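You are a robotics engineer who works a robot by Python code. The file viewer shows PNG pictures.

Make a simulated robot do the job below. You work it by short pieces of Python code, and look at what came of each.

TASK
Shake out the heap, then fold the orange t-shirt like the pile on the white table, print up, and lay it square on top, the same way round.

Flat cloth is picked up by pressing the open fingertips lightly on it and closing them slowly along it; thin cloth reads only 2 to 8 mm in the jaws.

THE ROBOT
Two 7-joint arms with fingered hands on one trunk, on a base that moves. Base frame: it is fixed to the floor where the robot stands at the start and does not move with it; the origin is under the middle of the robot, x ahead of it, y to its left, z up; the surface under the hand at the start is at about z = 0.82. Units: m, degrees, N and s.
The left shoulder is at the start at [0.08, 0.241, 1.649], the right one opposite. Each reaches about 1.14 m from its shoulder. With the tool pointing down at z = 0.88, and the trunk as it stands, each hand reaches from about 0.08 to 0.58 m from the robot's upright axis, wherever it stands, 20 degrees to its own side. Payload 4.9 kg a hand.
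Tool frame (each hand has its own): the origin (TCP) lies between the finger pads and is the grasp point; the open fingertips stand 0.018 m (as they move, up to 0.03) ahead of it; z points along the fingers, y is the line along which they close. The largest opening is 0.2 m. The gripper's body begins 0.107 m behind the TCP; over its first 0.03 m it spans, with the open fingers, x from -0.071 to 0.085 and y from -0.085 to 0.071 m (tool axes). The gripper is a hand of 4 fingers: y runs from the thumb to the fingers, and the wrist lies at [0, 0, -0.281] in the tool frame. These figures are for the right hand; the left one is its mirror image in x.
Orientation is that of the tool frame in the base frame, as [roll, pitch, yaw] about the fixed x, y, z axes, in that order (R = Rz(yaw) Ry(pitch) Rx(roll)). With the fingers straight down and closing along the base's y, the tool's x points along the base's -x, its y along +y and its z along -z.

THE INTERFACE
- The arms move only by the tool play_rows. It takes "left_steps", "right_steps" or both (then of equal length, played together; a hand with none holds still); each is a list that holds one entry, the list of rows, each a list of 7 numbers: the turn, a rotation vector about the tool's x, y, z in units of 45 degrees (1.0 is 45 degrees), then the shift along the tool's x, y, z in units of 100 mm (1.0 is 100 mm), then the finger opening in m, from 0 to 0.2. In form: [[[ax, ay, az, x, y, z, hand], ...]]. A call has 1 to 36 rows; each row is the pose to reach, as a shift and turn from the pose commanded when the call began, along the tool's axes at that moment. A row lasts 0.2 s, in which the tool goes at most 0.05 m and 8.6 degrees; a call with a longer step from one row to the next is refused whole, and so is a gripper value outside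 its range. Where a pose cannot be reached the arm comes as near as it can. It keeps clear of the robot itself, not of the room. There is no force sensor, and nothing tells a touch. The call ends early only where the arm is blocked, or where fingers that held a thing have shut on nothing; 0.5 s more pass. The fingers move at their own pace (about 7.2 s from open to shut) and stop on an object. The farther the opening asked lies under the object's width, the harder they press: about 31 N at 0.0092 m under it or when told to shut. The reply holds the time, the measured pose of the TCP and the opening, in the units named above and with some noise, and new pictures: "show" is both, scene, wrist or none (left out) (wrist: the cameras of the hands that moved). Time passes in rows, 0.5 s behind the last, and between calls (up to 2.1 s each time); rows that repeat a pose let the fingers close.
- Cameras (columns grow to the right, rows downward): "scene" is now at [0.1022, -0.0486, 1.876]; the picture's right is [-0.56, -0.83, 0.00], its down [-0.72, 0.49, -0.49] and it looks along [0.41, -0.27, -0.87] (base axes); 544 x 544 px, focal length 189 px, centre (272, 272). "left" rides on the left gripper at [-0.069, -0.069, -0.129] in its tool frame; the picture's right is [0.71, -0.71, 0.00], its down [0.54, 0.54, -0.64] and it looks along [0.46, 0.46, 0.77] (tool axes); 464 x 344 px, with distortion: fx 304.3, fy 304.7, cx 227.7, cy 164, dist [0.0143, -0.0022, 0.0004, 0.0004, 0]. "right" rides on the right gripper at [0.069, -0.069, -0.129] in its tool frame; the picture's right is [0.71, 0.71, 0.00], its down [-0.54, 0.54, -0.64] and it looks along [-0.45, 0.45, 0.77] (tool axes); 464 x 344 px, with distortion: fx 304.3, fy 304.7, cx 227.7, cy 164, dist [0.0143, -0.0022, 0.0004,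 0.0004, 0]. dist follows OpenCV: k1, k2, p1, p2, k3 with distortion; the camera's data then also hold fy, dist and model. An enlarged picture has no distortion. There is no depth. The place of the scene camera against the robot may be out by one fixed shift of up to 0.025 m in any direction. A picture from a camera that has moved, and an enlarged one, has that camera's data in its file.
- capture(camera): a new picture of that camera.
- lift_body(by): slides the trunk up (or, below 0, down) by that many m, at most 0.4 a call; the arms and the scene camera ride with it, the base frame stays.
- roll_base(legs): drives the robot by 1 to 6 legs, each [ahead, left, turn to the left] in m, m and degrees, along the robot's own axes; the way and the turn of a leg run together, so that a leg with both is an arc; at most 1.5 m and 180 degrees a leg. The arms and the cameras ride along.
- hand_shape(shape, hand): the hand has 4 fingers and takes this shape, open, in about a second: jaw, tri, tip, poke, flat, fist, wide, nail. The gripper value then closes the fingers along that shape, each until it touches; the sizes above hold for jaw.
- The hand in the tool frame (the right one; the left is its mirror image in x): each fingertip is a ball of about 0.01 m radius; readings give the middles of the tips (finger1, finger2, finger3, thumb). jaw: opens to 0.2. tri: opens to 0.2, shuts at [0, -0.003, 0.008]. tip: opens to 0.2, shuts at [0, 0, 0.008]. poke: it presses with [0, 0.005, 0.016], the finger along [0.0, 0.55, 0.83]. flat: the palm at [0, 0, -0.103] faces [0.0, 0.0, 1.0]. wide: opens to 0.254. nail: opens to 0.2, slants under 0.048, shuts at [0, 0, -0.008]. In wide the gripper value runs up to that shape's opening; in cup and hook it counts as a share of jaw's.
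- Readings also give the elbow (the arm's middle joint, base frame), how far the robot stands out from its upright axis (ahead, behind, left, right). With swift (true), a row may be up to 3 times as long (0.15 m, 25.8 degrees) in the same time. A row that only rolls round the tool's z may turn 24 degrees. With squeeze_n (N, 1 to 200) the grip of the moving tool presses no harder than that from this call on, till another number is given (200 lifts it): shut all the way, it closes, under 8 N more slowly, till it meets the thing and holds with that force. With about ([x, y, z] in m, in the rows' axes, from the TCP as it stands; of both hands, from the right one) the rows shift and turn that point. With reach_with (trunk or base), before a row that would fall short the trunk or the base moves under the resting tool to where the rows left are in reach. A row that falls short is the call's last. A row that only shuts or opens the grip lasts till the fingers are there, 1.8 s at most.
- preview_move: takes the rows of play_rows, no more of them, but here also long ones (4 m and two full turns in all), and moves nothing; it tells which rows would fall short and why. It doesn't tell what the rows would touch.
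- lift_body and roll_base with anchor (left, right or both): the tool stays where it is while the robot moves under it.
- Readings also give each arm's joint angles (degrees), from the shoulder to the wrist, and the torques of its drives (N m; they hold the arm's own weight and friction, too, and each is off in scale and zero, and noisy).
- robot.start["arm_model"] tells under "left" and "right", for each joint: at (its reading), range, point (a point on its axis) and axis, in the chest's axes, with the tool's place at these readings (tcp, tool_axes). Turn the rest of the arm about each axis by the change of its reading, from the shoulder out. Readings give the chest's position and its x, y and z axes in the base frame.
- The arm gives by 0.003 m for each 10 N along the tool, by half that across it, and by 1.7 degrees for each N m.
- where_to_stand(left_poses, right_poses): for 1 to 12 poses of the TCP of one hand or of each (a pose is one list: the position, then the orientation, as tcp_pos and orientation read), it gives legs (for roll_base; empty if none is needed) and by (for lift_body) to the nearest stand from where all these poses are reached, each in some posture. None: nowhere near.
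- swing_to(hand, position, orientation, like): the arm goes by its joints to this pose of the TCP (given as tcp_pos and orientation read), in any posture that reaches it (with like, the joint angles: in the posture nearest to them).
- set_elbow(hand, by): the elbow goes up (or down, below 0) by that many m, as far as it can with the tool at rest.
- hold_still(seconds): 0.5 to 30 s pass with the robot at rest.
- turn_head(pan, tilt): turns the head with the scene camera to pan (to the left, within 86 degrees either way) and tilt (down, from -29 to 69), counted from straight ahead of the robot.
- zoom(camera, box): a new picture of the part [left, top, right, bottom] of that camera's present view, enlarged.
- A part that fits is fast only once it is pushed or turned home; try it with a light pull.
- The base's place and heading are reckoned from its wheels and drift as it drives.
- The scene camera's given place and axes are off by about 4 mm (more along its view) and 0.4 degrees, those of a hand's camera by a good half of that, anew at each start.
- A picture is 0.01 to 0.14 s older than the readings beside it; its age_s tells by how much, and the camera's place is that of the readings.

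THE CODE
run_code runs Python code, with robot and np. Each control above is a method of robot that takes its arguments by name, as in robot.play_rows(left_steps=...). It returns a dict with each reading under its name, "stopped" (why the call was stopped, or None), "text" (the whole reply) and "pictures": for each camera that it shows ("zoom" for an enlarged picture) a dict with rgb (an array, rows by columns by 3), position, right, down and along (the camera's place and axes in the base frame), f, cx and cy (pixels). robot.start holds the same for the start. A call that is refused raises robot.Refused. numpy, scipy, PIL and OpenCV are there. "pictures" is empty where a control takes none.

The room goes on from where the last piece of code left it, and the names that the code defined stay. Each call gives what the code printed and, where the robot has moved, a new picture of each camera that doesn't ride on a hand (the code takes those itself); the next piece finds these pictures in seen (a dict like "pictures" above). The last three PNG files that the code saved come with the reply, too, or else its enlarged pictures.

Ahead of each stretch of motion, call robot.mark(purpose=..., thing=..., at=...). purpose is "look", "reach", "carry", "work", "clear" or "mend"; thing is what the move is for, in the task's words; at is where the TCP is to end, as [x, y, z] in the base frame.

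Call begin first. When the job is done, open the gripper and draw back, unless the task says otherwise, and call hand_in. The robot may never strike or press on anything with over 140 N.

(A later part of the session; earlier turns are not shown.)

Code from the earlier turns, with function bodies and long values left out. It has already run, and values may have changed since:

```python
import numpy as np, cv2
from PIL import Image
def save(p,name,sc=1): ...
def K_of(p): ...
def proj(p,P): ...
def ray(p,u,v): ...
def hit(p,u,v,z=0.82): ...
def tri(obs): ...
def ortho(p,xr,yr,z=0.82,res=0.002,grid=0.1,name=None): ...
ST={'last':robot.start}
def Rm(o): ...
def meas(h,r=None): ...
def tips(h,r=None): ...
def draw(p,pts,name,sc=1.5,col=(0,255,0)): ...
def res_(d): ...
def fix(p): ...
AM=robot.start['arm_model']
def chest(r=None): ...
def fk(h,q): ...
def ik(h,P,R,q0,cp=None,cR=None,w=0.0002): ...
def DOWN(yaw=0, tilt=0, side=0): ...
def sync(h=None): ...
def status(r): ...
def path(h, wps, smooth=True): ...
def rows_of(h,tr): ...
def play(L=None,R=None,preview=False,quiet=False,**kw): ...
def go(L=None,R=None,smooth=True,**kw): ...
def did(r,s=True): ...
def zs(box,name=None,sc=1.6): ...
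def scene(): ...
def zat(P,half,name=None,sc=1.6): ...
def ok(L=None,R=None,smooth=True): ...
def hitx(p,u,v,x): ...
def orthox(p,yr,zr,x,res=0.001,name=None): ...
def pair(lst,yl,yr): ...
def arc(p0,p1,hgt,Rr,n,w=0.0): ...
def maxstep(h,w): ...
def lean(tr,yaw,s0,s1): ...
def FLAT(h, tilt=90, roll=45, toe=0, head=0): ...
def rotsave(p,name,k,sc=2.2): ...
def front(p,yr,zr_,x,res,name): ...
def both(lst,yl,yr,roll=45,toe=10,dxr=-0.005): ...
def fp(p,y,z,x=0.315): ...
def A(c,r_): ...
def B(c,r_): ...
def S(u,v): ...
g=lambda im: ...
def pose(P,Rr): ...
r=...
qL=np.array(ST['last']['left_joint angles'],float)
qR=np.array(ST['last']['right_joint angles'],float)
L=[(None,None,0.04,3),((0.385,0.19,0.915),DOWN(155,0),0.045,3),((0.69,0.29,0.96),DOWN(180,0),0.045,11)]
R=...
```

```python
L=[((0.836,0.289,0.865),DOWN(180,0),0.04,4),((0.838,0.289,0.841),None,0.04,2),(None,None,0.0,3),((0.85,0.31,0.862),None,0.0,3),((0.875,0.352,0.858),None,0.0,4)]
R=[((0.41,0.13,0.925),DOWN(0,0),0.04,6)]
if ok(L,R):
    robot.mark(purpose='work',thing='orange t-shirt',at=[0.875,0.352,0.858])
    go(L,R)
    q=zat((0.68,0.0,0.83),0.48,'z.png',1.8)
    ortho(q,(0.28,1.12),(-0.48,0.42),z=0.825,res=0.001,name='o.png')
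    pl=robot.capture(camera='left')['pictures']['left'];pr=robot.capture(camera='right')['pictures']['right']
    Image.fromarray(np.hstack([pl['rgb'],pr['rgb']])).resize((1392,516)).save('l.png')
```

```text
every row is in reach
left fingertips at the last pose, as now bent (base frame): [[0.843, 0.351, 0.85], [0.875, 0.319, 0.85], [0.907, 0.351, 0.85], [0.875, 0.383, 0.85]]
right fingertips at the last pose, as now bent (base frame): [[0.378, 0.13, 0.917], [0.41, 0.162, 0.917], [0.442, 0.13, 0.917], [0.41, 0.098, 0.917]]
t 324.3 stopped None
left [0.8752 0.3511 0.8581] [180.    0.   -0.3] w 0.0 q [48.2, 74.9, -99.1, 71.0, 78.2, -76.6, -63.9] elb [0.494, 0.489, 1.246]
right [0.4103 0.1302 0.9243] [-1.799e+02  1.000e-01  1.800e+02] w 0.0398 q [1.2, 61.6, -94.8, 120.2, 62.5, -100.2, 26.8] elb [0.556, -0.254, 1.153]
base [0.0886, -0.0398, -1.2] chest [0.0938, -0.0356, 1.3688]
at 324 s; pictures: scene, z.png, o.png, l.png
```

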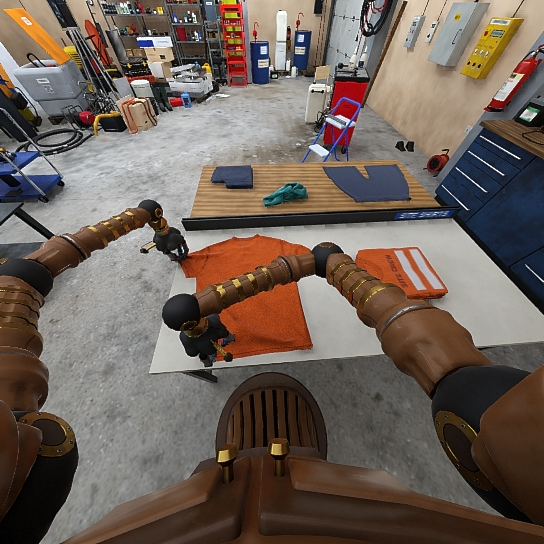

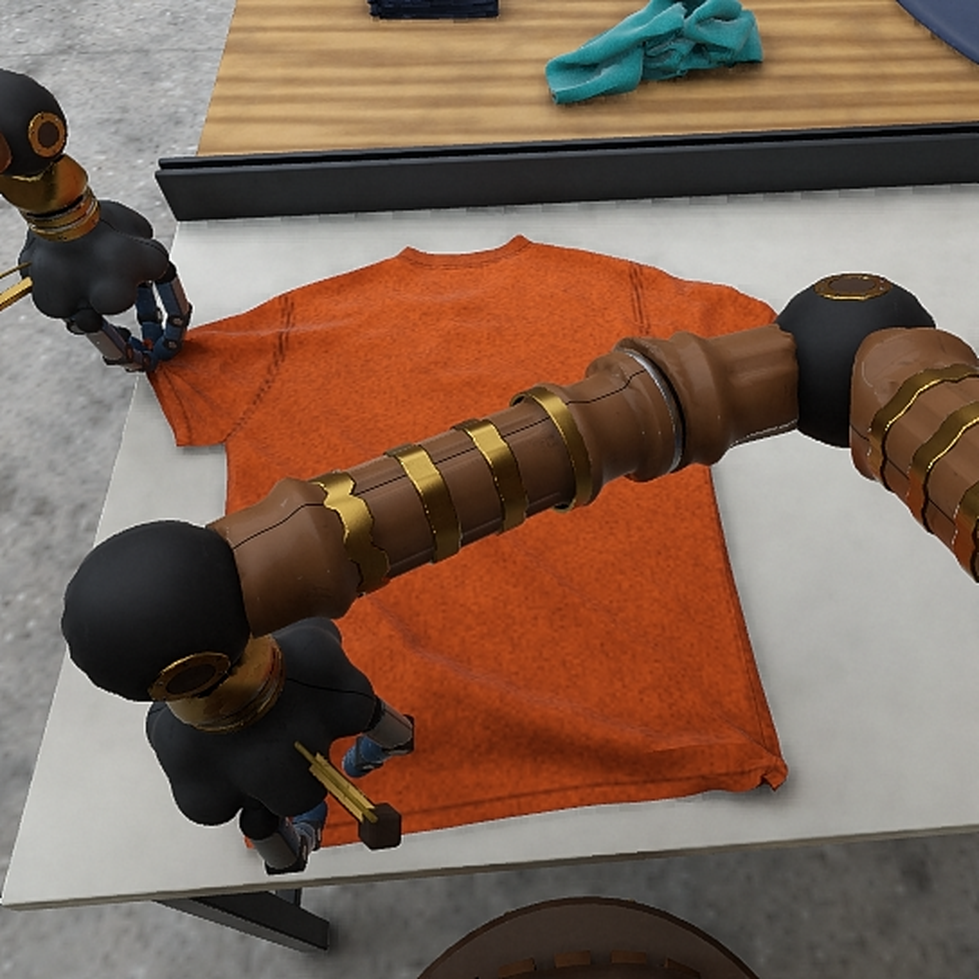

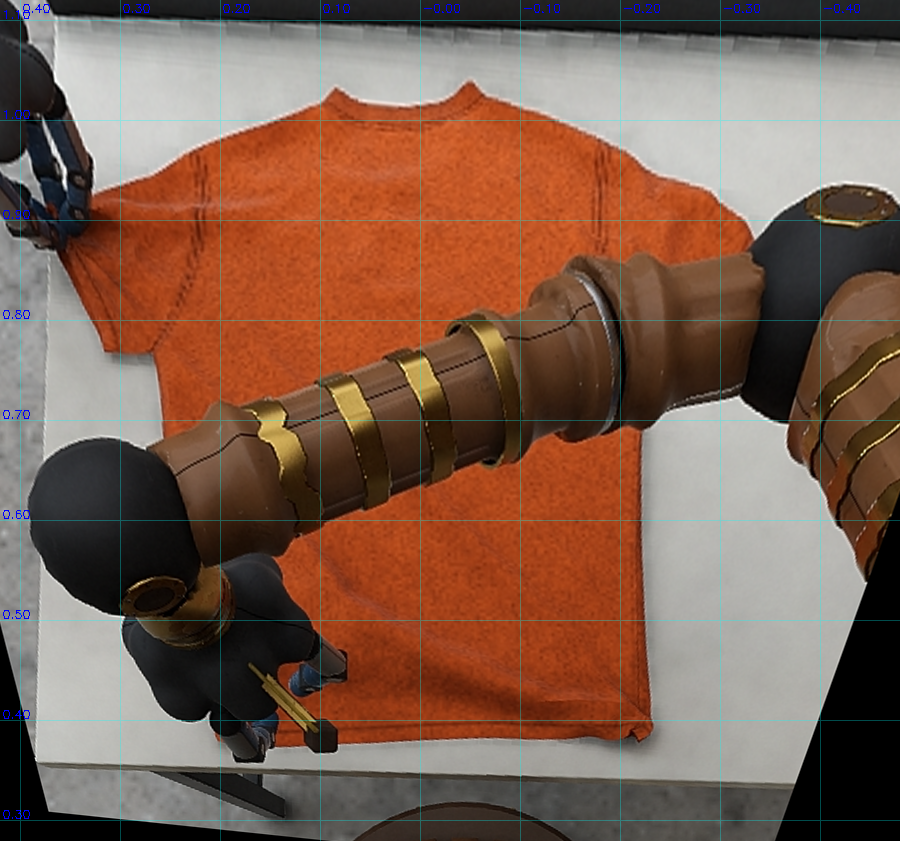

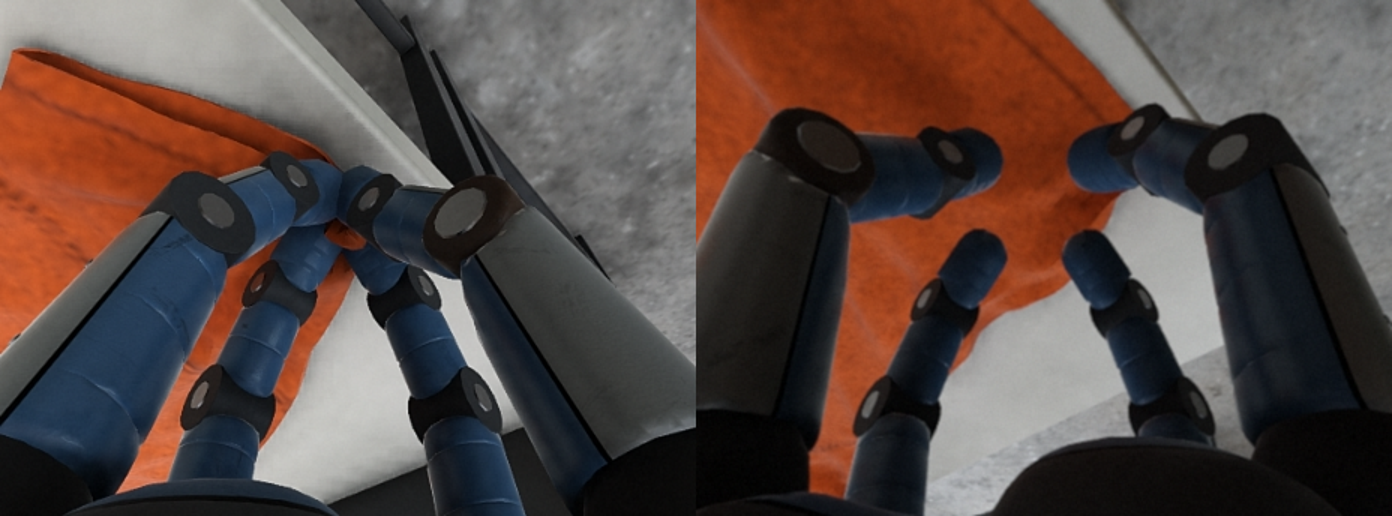

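```python
a=ortho(pr,(0.32,0.62),(0.0,0.32),z=0.824,res=0.0005,grid=0.02)
q2=zat((0.42,0.12,0.83),0.16)
b=ortho(q2,(0.32,0.62),(0.0,0.32),z=0.824,res=0.0005,grid=0.02)
Image.fromarray(np.hstack([a,b])).save('o.png')
q3=zat((0.48,-0.08,0.83),0.2,'z.png',1.8)
a=ortho(pl,(0.55,1.05),(0.0,0.4),z=0.826,res=0.0007,grid=0.05,name='l.png')
```

```text
at 324 s; pictures: o.png, z.png, l.png
```

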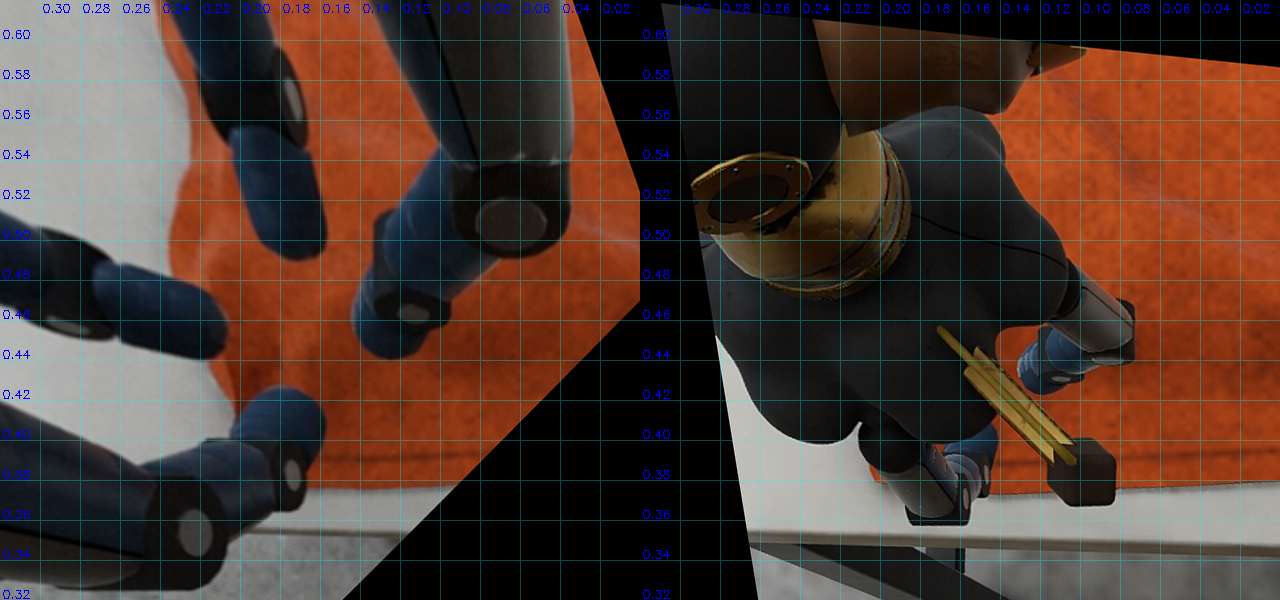

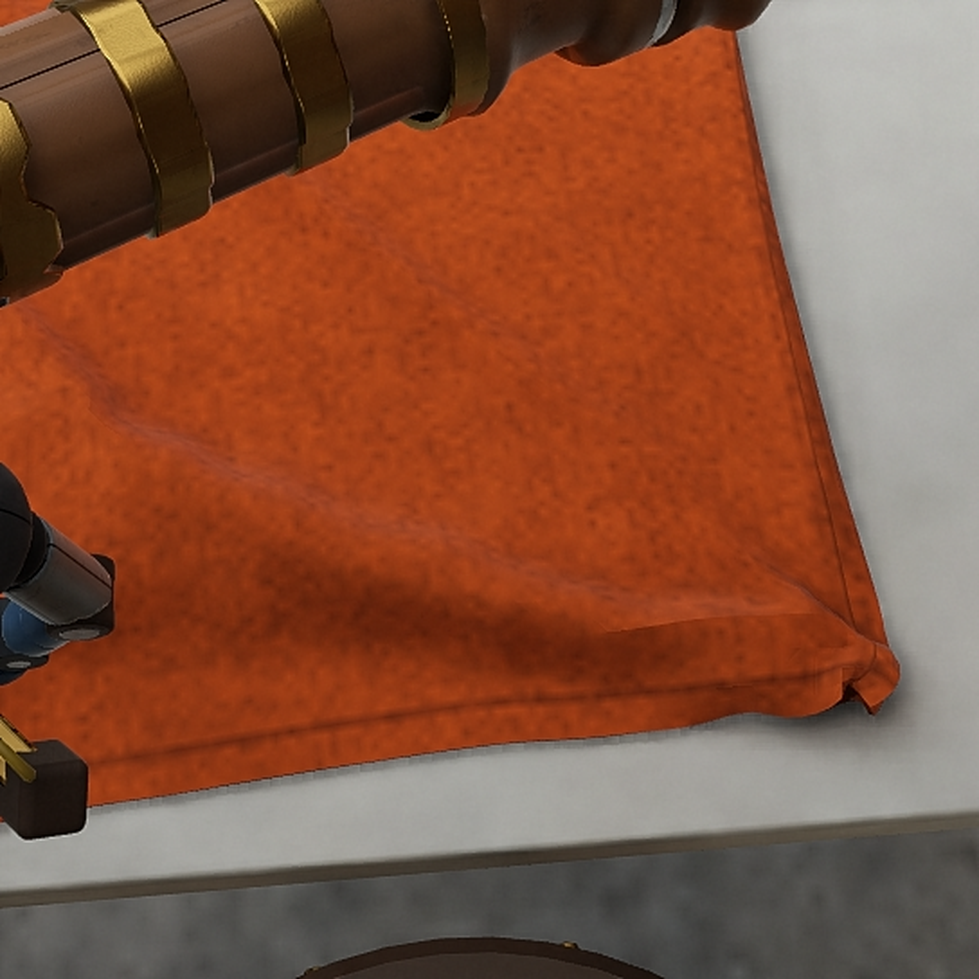

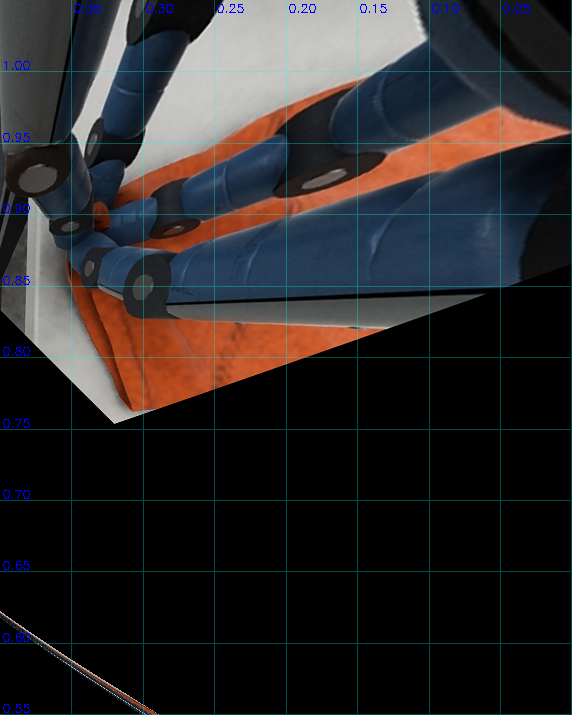

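```python
zr=robot.zoom(camera='right',box=[160,20,400,260])['pictures']['zoom'];
im=zr['rgb'].astype(float)/255;Image.fromarray((np.clip(im**0.6,0,1)*255).astype('uint8')).resize((int(im.shape[1]*2),int(im.shape[0]*2)),Image.BICUBIC).save('r.png')
q3=zat((0.42,0.2,0.83),0.09,'z.png',1.6)
```

```text
at 324 s; pictures: r.png, z.png
```

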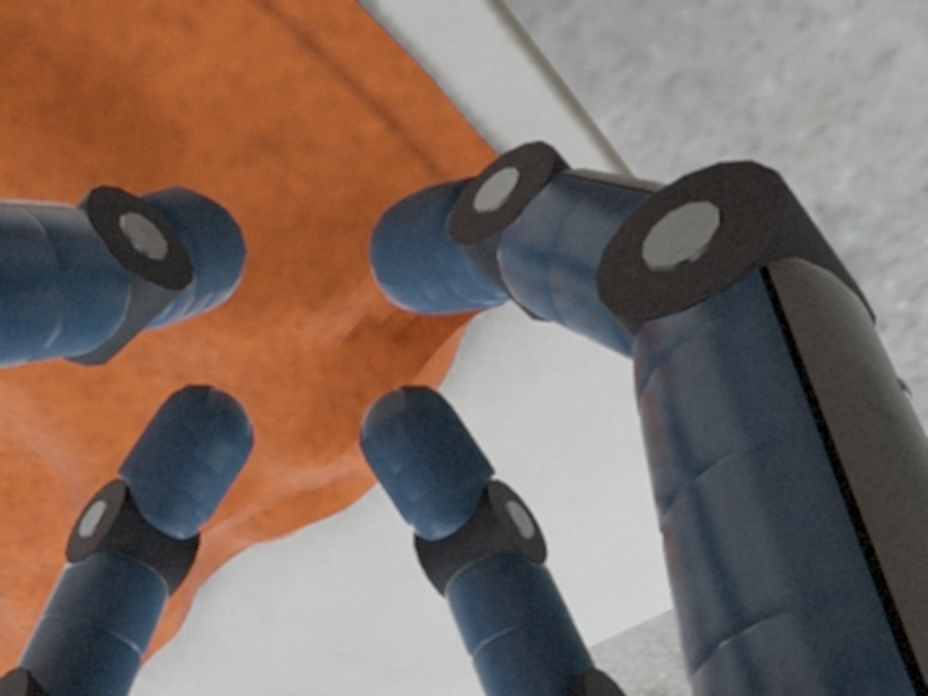

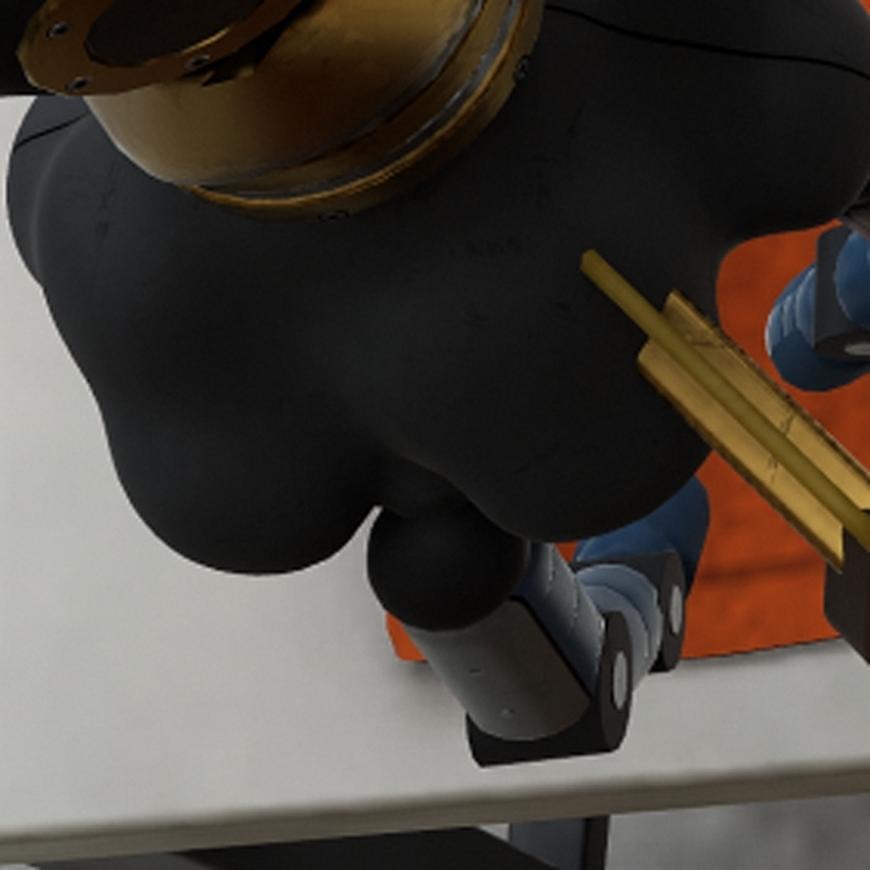

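```python
R=[((0.458,0.212,0.868),DOWN(-45,0),0.042,5),((0.46,0.215,0.841),None,0.042,2),(None,None,0.0,3)]
R2=[((0.458,0.212,0.868),DOWN(45,0),0.042,5),((0.46,0.215,0.841),None,0.042,2),(None,None,0.0,3)]
print(ok(None,R));print(ok(None,R2))
for yaw in (-45,0,45):
    print(yaw,ik('right',(0.46,0.11,0.86),DOWN(yaw,0,-28),np.array(ST['last']['right_joint angles'],float)))
```

```text
every row is in reach
right fingertips at the last pose, as now bent (base frame): [[0.438, 0.236, 0.833], [0.48, 0.235, 0.833], [0.481, 0.194, 0.833], [0.439, 0.194, 0.833]]
True
every row is in reach
right fingertips at the last pose, as now bent (base frame): [[0.438, 0.194, 0.833], [0.439, 0.235, 0.833], [0.481, 0.236, 0.833], [0.48, 0.194, 0.833]]
True
-45 (array([ -11.6,   61.9,  -95.9,   93.5,   69.8, -113. ,   62.9]), 0.0, array([ 0.542, -0.162,  1.155]))
0 (array([ -11.8,   63.2,  -97.1,   93.5,   71.1, -111.7,   18.4]), 0.0, array([ 0.546, -0.16 ,  1.163]))
45 (array([ -12.3,   66.3, -100.1,   93.5,   74.4, -108.5,  -25.5]), 0.0, array([ 0.554, -0.155,  1.182]))
at 324 s; pictures: scene
```

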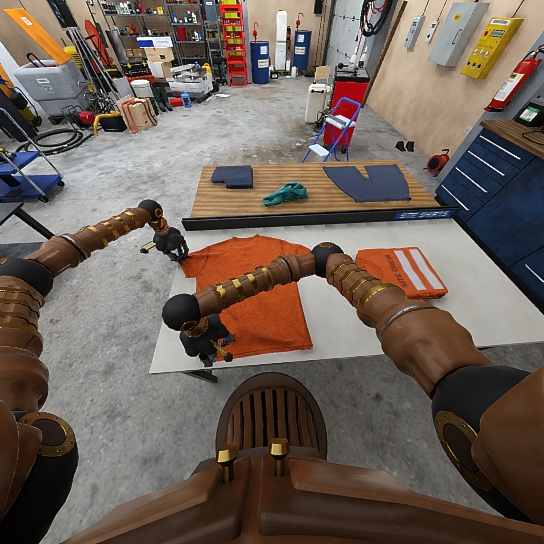

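```python
robot.mark(purpose='reach',thing='orange t-shirt',at=[0.46,0.215,0.841])
go(None,R)
L=[((0.878,0.32,0.91),DOWN(180,0,-3),0.0,3),((0.88,0.20,0.965),DOWN(180,0,-10),0.0,4)]
R=[((0.457,0.208,0.868),DOWN(-45,0,-3),0.0,3),((0.452,0.175,0.892),DOWN(-45,0,-8),0.0,4)]
if ok(L,R):
    robot.mark(purpose='work',thing='orange t-shirt',at=[0.88,0.0,0.862])
    go(L,R)
    q=zat((0.68,0.0,0.83),0.48,'z.png',1.8)
    pl=robot.capture(camera='left')['pictures']['left'];pr=robot.capture(camera='right')['pictures']['right']
    Image.fromarray(np.hstack([pl['rgb'],pr['rgb']])).resize((1392,516)).save('l.png')
    q3=zat((0.42,0.17,0.85),0.13,'z2.png',1.4)
```

```text
Traceback (most recent call last):
  File "code99", line 2, in <module>
    go(None,R)
    ~~^^^^^^^^
  File "code7", line 62, in go
    return play(None if L is None else path('left',L,smooth),None if R is None else path('right',R,smooth),**kw)
  File "code7", line 52, in play
    r=robot.play_rows(**{h+'_steps':[rows_of(h,t[i:i+36])] for h,t in tr.items()},**kw);ST['last']=r
Refused: row 1 steps farther than a row can; nothing moved
at 324 s; pictures: scene
```

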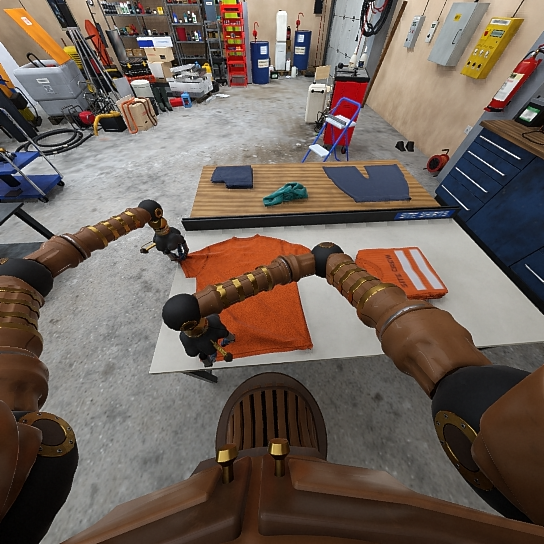

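```python
R=[((0.458,0.212,0.868),DOWN(-45,0),0.042,6),((0.46,0.215,0.841),None,0.042,2),(None,None,0.0,3)]
robot.mark(purpose='reach',thing='orange t-shirt',at=[0.46,0.215,0.841])
go(None,R)
L=[((0.878,0.32,0.91),DOWN(180,0,-3),0.0,3),((0.88,0.20,0.965),DOWN(180,0,-10),0.0,4)]
R=[((0.457,0.208,0.868),DOWN(-45,0,-3),0.0,3),((0.452,0.175,0.892),DOWN(-45,0,-8),0.0,4)]
if ok(L,R):
    robot.mark(purpose='work',thing='orange t-shirt',at=[0.88,0.0,0.862])
    go(L,R)
    q=zat((0.68,0.0,0.83),0.48,'z.png',1.8)
    pl=robot.capture(camera='left')['pictures']['left'];pr=robot.capture(camera='right')['pictures']['right']
    Image.fromarray(np.hstack([pl['rgb'],pr['rgb']])).resize((1392,516)).save('l.png')
    q3=zat((0.42,0.17,0.85),0.13,'z2.png',1.4)
```

```text
t 328.8 stopped None
left [0.8752 0.351  0.8583] [180.    0.   -0.3] w 0.0 q [48.2, 75.0, -99.1, 71.0, 78.2, -76.7, -63.9] elb [0.494, 0.489, 1.246]
right [0.4603 0.2151 0.8414] [-179.7    0.   134.9] w 0.0025 q [-7.9, 53.3, -88.2, 98.6, 53.8, -96.7, 57.9] elb [0.515, -0.196, 1.102]
base [0.0886, -0.0398, -1.2] chest [0.0935, -0.0353, 1.3679]
every row is in reach
left fingertips at the last pose, as now bent (base frame): [[0.869, 0.198, 0.955], [0.881, 0.185, 0.959], [0.895, 0.196, 0.955], [0.88, 0.206, 0.955]]
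right fingertips at the last pose, as now bent (base frame): [[0.445, 0.183, 0.88], [0.457, 0.182, 0.881], [0.461, 0.163, 0.885], [0.443, 0.165, 0.885]]
t 330.7 stopped None
left [0.88   0.1986 0.9654] [170.2   0.2   0. ] w 0.0 q [43.1, 78.6, -91.5, 79.3, 86.7, -80.4, -53.1] elb [0.524, 0.464, 1.28]
right [0.4529 0.175  0.8912] [-174.4    5.6  135.1] w 0.0023 q [-8.2, 61.1, -91.0, 102.8, 63.8, -102.8, 64.4] elb [0.546, -0.191, 1.153]
base [0.0886, -0.0399, -1.2] chest [0.0941, -0.0363, 1.3696]
at 331 s; pictures: scene, z.png, l.png, z2.png
```

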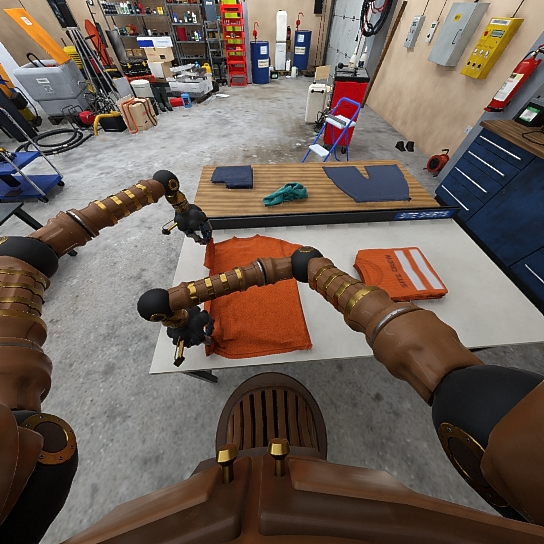

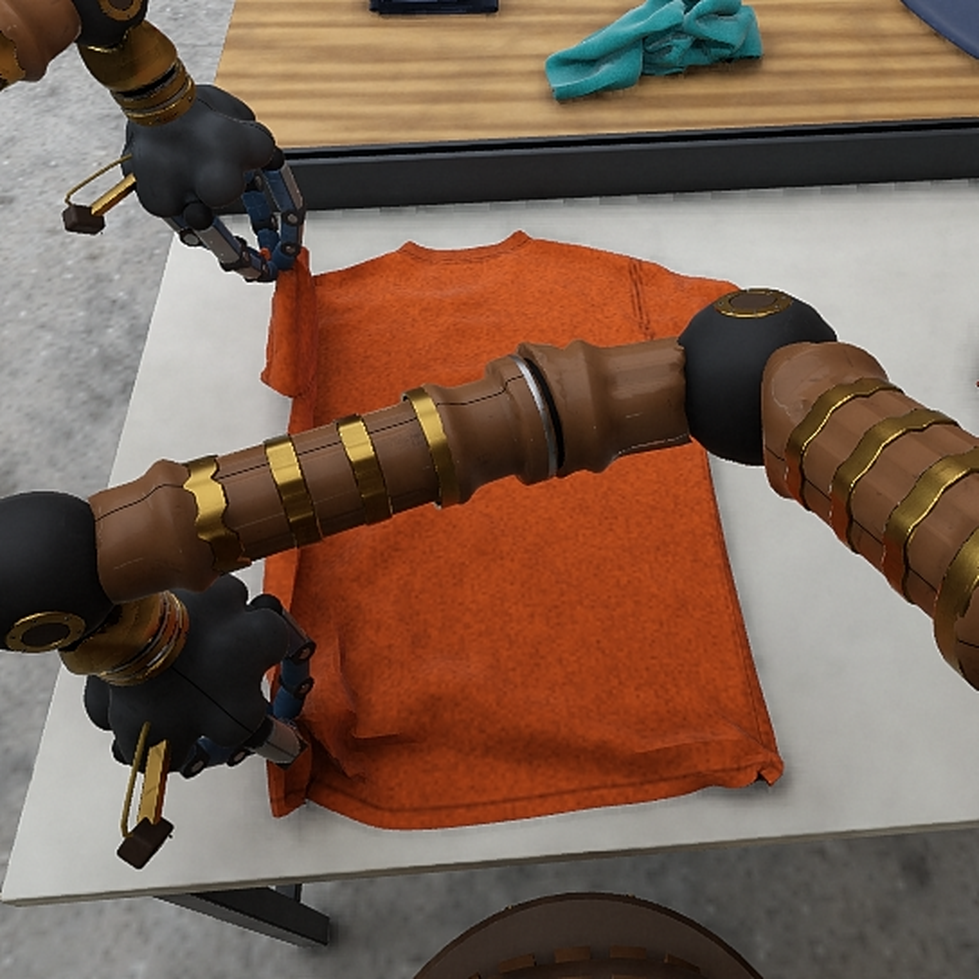

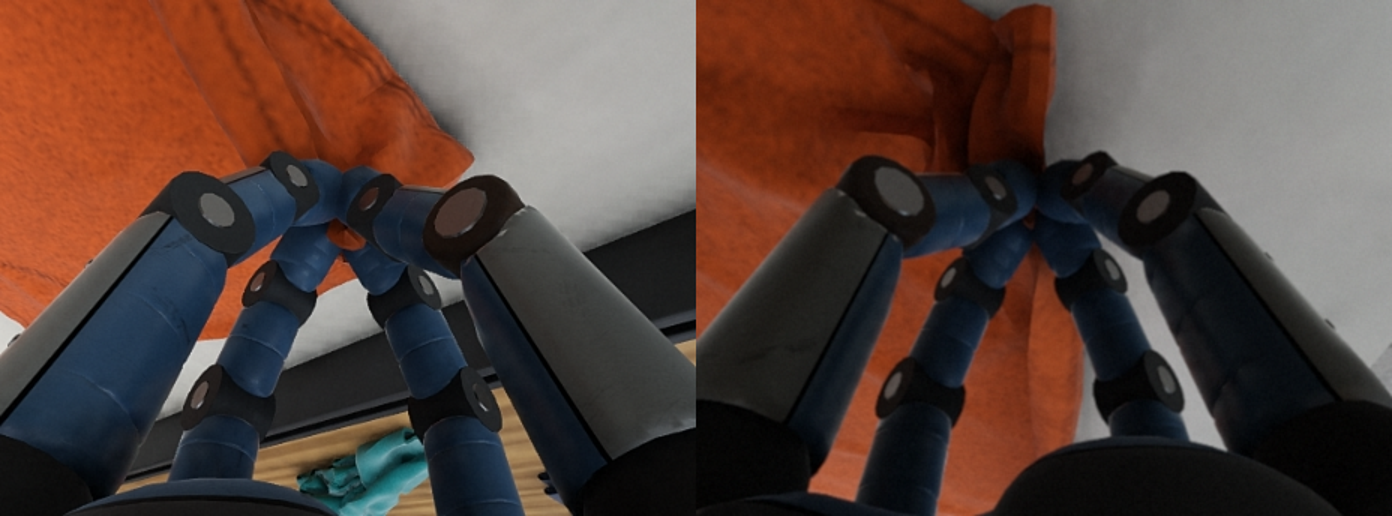

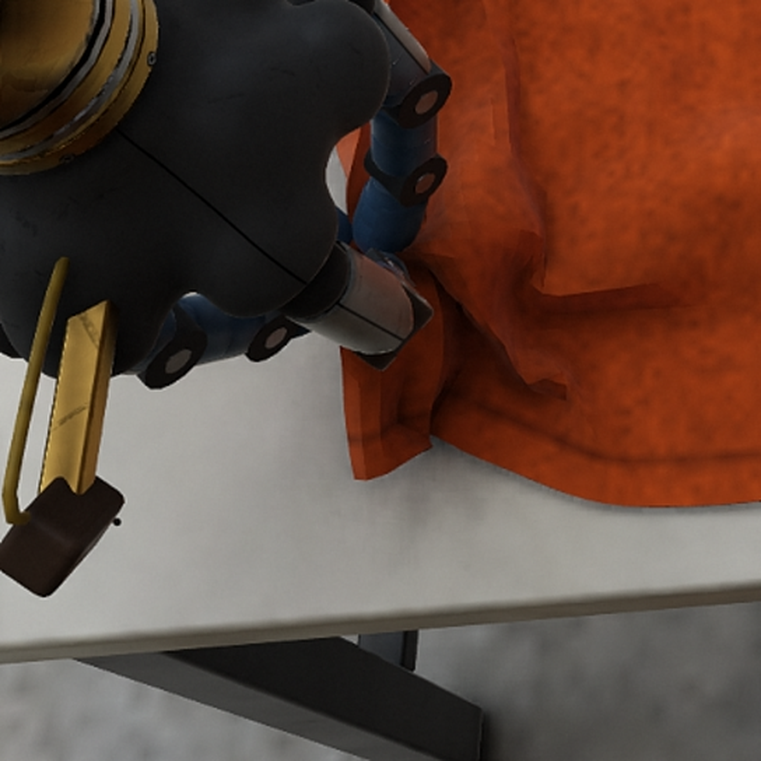

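```python
L=[((0.88,0.07,0.925),DOWN(180,0,-18),0.0,4),((0.88,0.0,0.864),DOWN(180,0,-25),0.0,4)]
R=[((0.452,0.138,0.882),DOWN(-45,0,-17),0.0,4),((0.452,0.118,0.86),DOWN(-45,0,-25),0.0,4)]
if ok(L,R):
    go(L,R)
    q=zat((0.68,0.0,0.83),0.48,'z.png',1.8)
    ortho(q,(0.28,1.12),(-0.48,0.42),z=0.828,res=0.001,grid=0.05,name='o.png')
    pl=robot.capture(camera='left')['pictures']['left'];pr=robot.capture(camera='right')['pictures']['right']
    Image.fromarray(np.hstack([pl['rgb'],pr['rgb']])).resize((1392,516)).save('l.png')
```

```text
every row is in reach
left fingertips at the last pose, as now bent (base frame): [[0.869, -0.004, 0.854], [0.881, -0.016, 0.861], [0.895, -0.006, 0.855], [0.88, 0.004, 0.852]]
right fingertips at the last pose, as now bent (base frame): [[0.445, 0.123, 0.846], [0.457, 0.122, 0.848], [0.461, 0.105, 0.857], [0.443, 0.107, 0.856]]
t 333.9 stopped None
left [ 0.8807 -0.001   0.8637] [1.552e+02 1.000e-01 0.000e+00] w 0.0 q [30.0, 66.4, -89.4, 70.5, 86.8, -66.6, -52.5] elb [0.55, 0.364, 1.19]
right [0.4527 0.1177 0.8592] [-161.4   17.2  137.9] w 0.002 q [-13.9, 72.7, -105.8, 95.2, 80.5, -99.7, 67.5] elb [0.567, -0.147, 1.225]
base [0.0886, -0.0398, -1.2] chest [0.0944, -0.0361, 1.3687]
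at 335 s; pictures: scene, z.png, o.png, l.png
```

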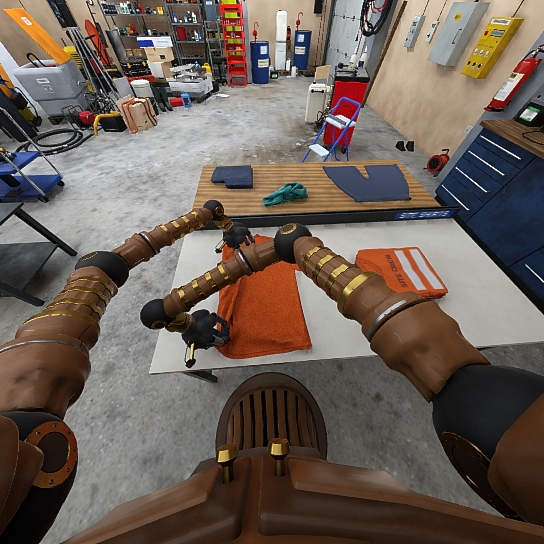

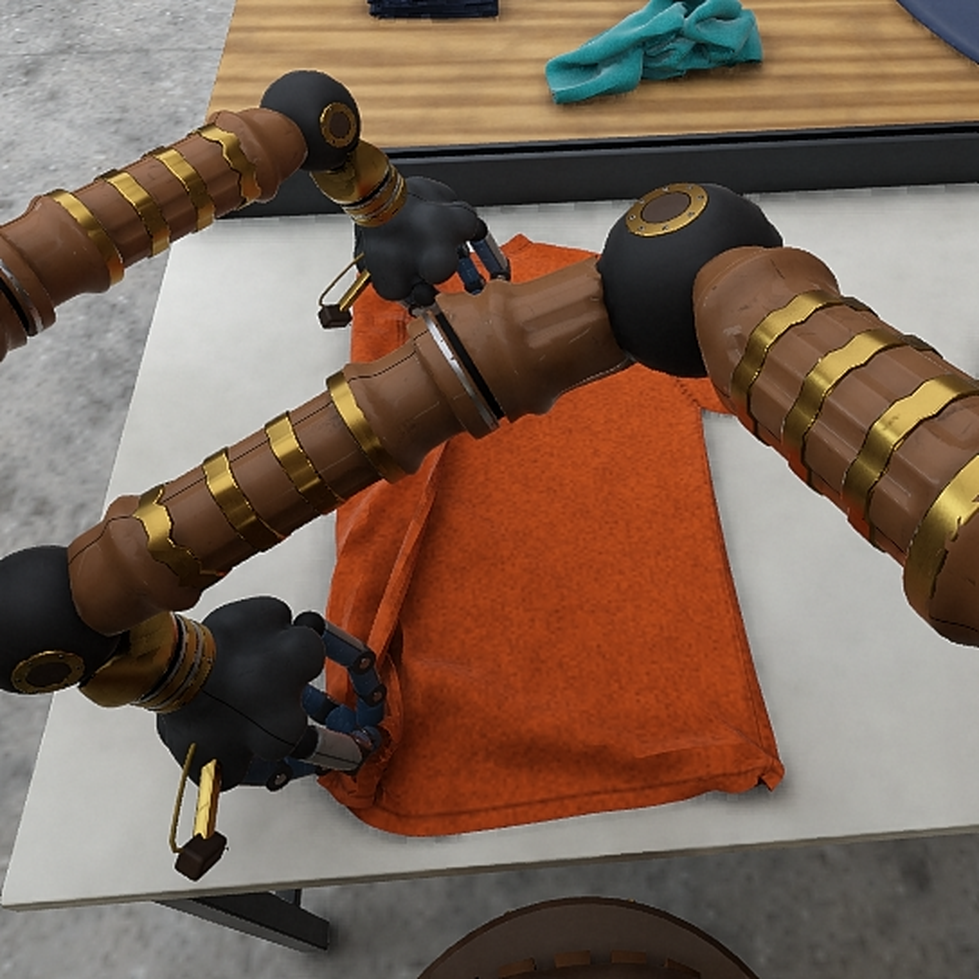

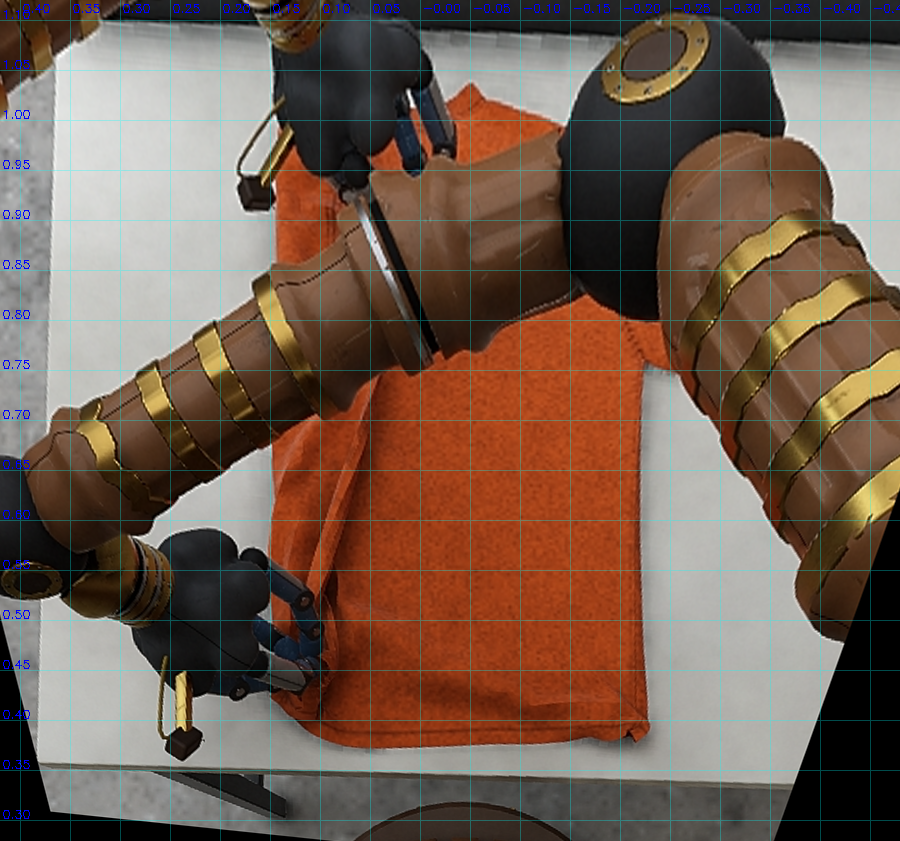

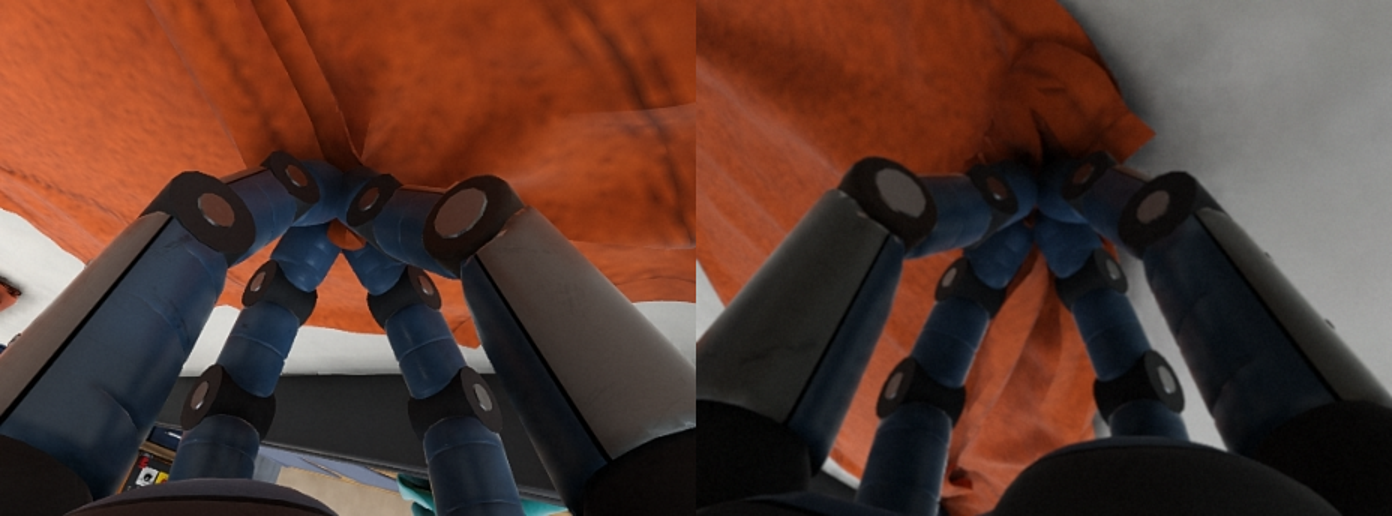

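```python
q3=zat((0.47,0.1,0.84),0.14,'z2.png',1.8)
im=pr['rgb'].astype(float)/255;Image.fromarray((np.clip(im**0.6,0,1)*255).astype('uint8')).resize((1160,860),Image.BICUBIC).save('r.png')
ortho(pr,(0.34,0.8),(-0.05,0.3),z=0.83,res=0.0006,grid=0.025,name='o.png');
```

```text
at 335 s; pictures: z2.png, r.png, o.png
```

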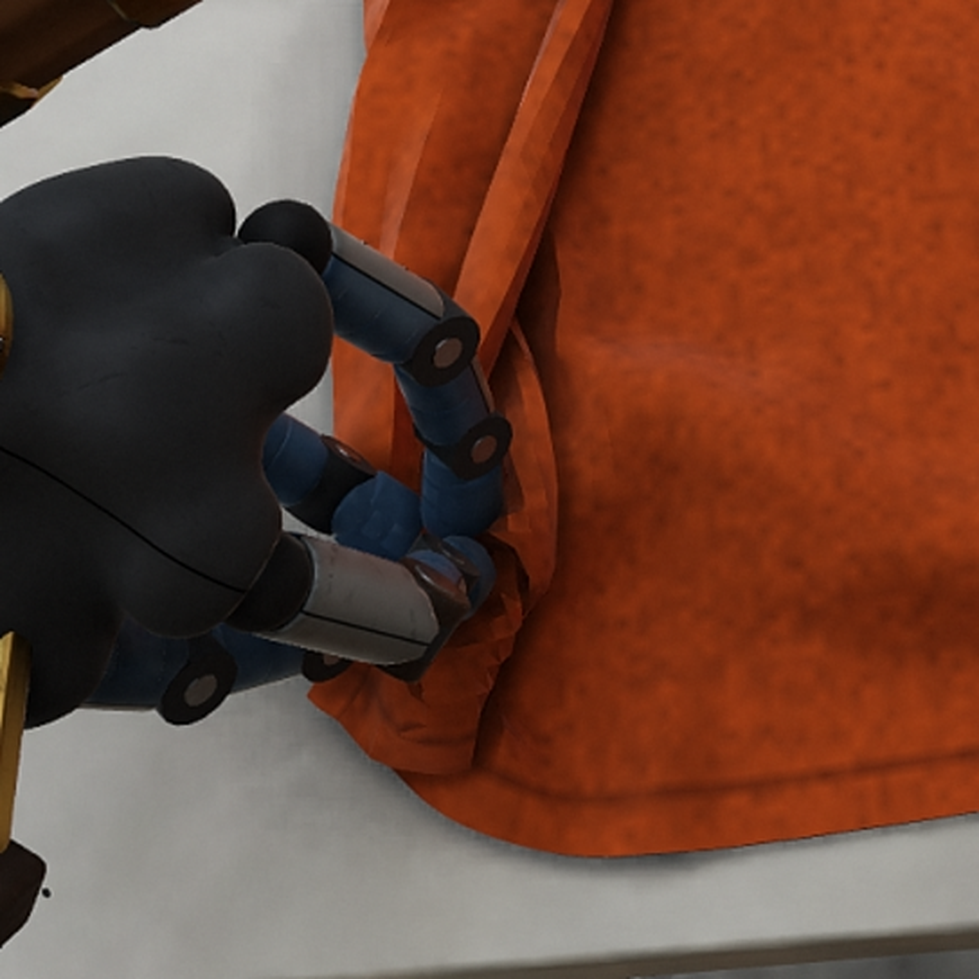

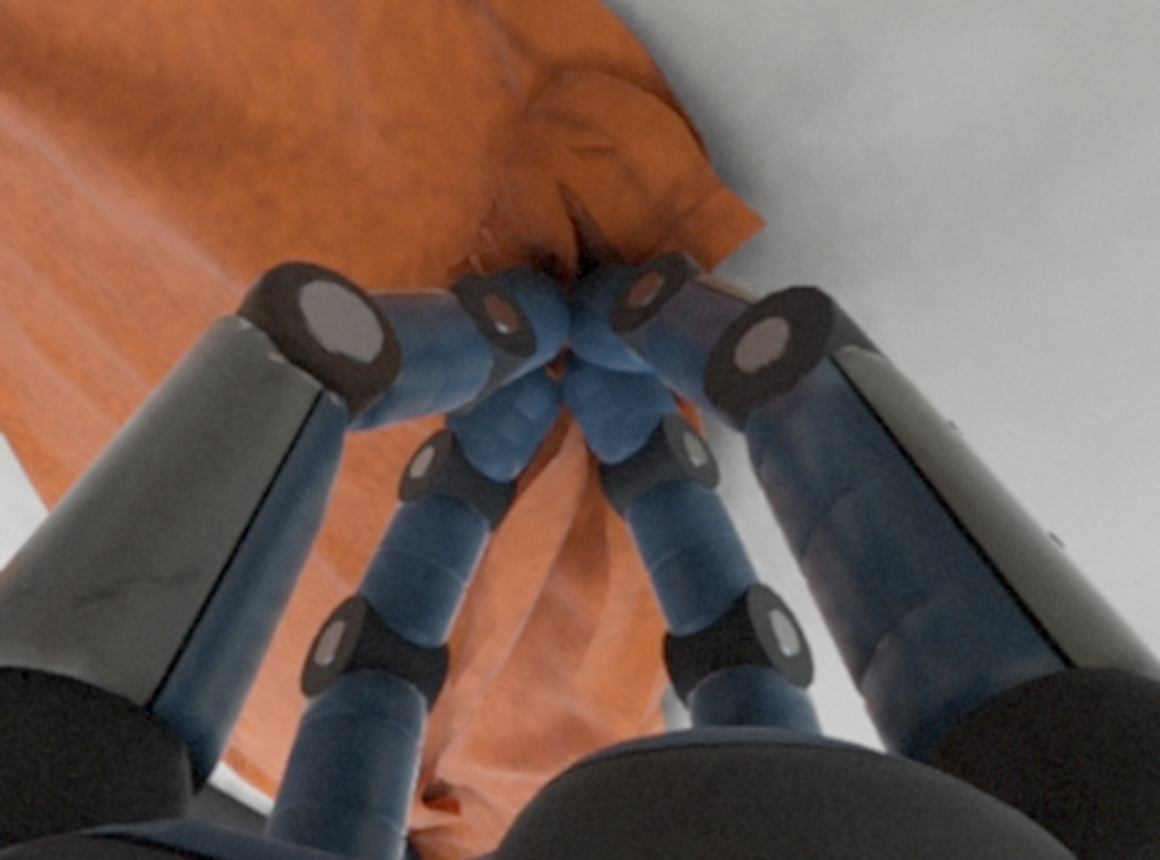

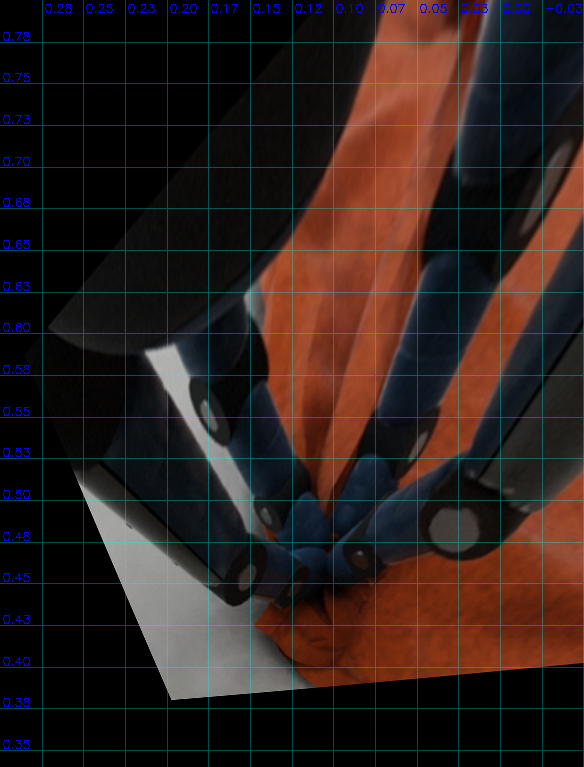

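```python
R=[((0.452,0.108,0.862),DOWN(-45,0,-25),0.03,3),((0.448,0.112,0.895),DOWN(-45,0,-14),0.04,3),((0.425,0.135,0.915),DOWN(-45,0,0),0.04,3)]
if ok(None,R):
    robot.mark(purpose='mend',thing='orange t-shirt',at=[0.425,0.135,0.915])
    go(None,R)
    q3=zat((0.47,0.1,0.84),0.16,'z2.png',1.8)
    pr=robot.capture(camera='right')['pictures']['right']
    im=pr['rgb'].astype(float)/255;Image.fromarray((np.clip(im**0.6,0,1)*255).astype('uint8')).resize((1160,860),Image.BICUBIC).save('r.png')
```

```text
every row is in reach
right fingertips at the last pose, as now bent (base frame): [[0.418, 0.145, 0.905], [0.43, 0.143, 0.906], [0.435, 0.125, 0.907], [0.416, 0.126, 0.907]]
t 337.0 stopped None
left [ 8.808e-01 -6.000e-04  8.641e-01] [155.2   0.    0. ] w 0.0 q [30.1, 66.4, -89.4, 70.6, 86.7, -66.5, -52.5] elb [0.55, 0.364, 1.19]
right [0.4253 0.1354 0.9145] [-1.798e+02 -1.000e-01  1.351e+02] w 0.04 q [-0.4, 72.4, -101.9, 117.5, 69.0, -88.1, 74.0] elb [0.587, -0.245, 1.226]
base [0.0886, -0.0398, -1.2] chest [0.0943, -0.0366, 1.3691]
at 337 s; pictures: scene, z2.png, r.png
```

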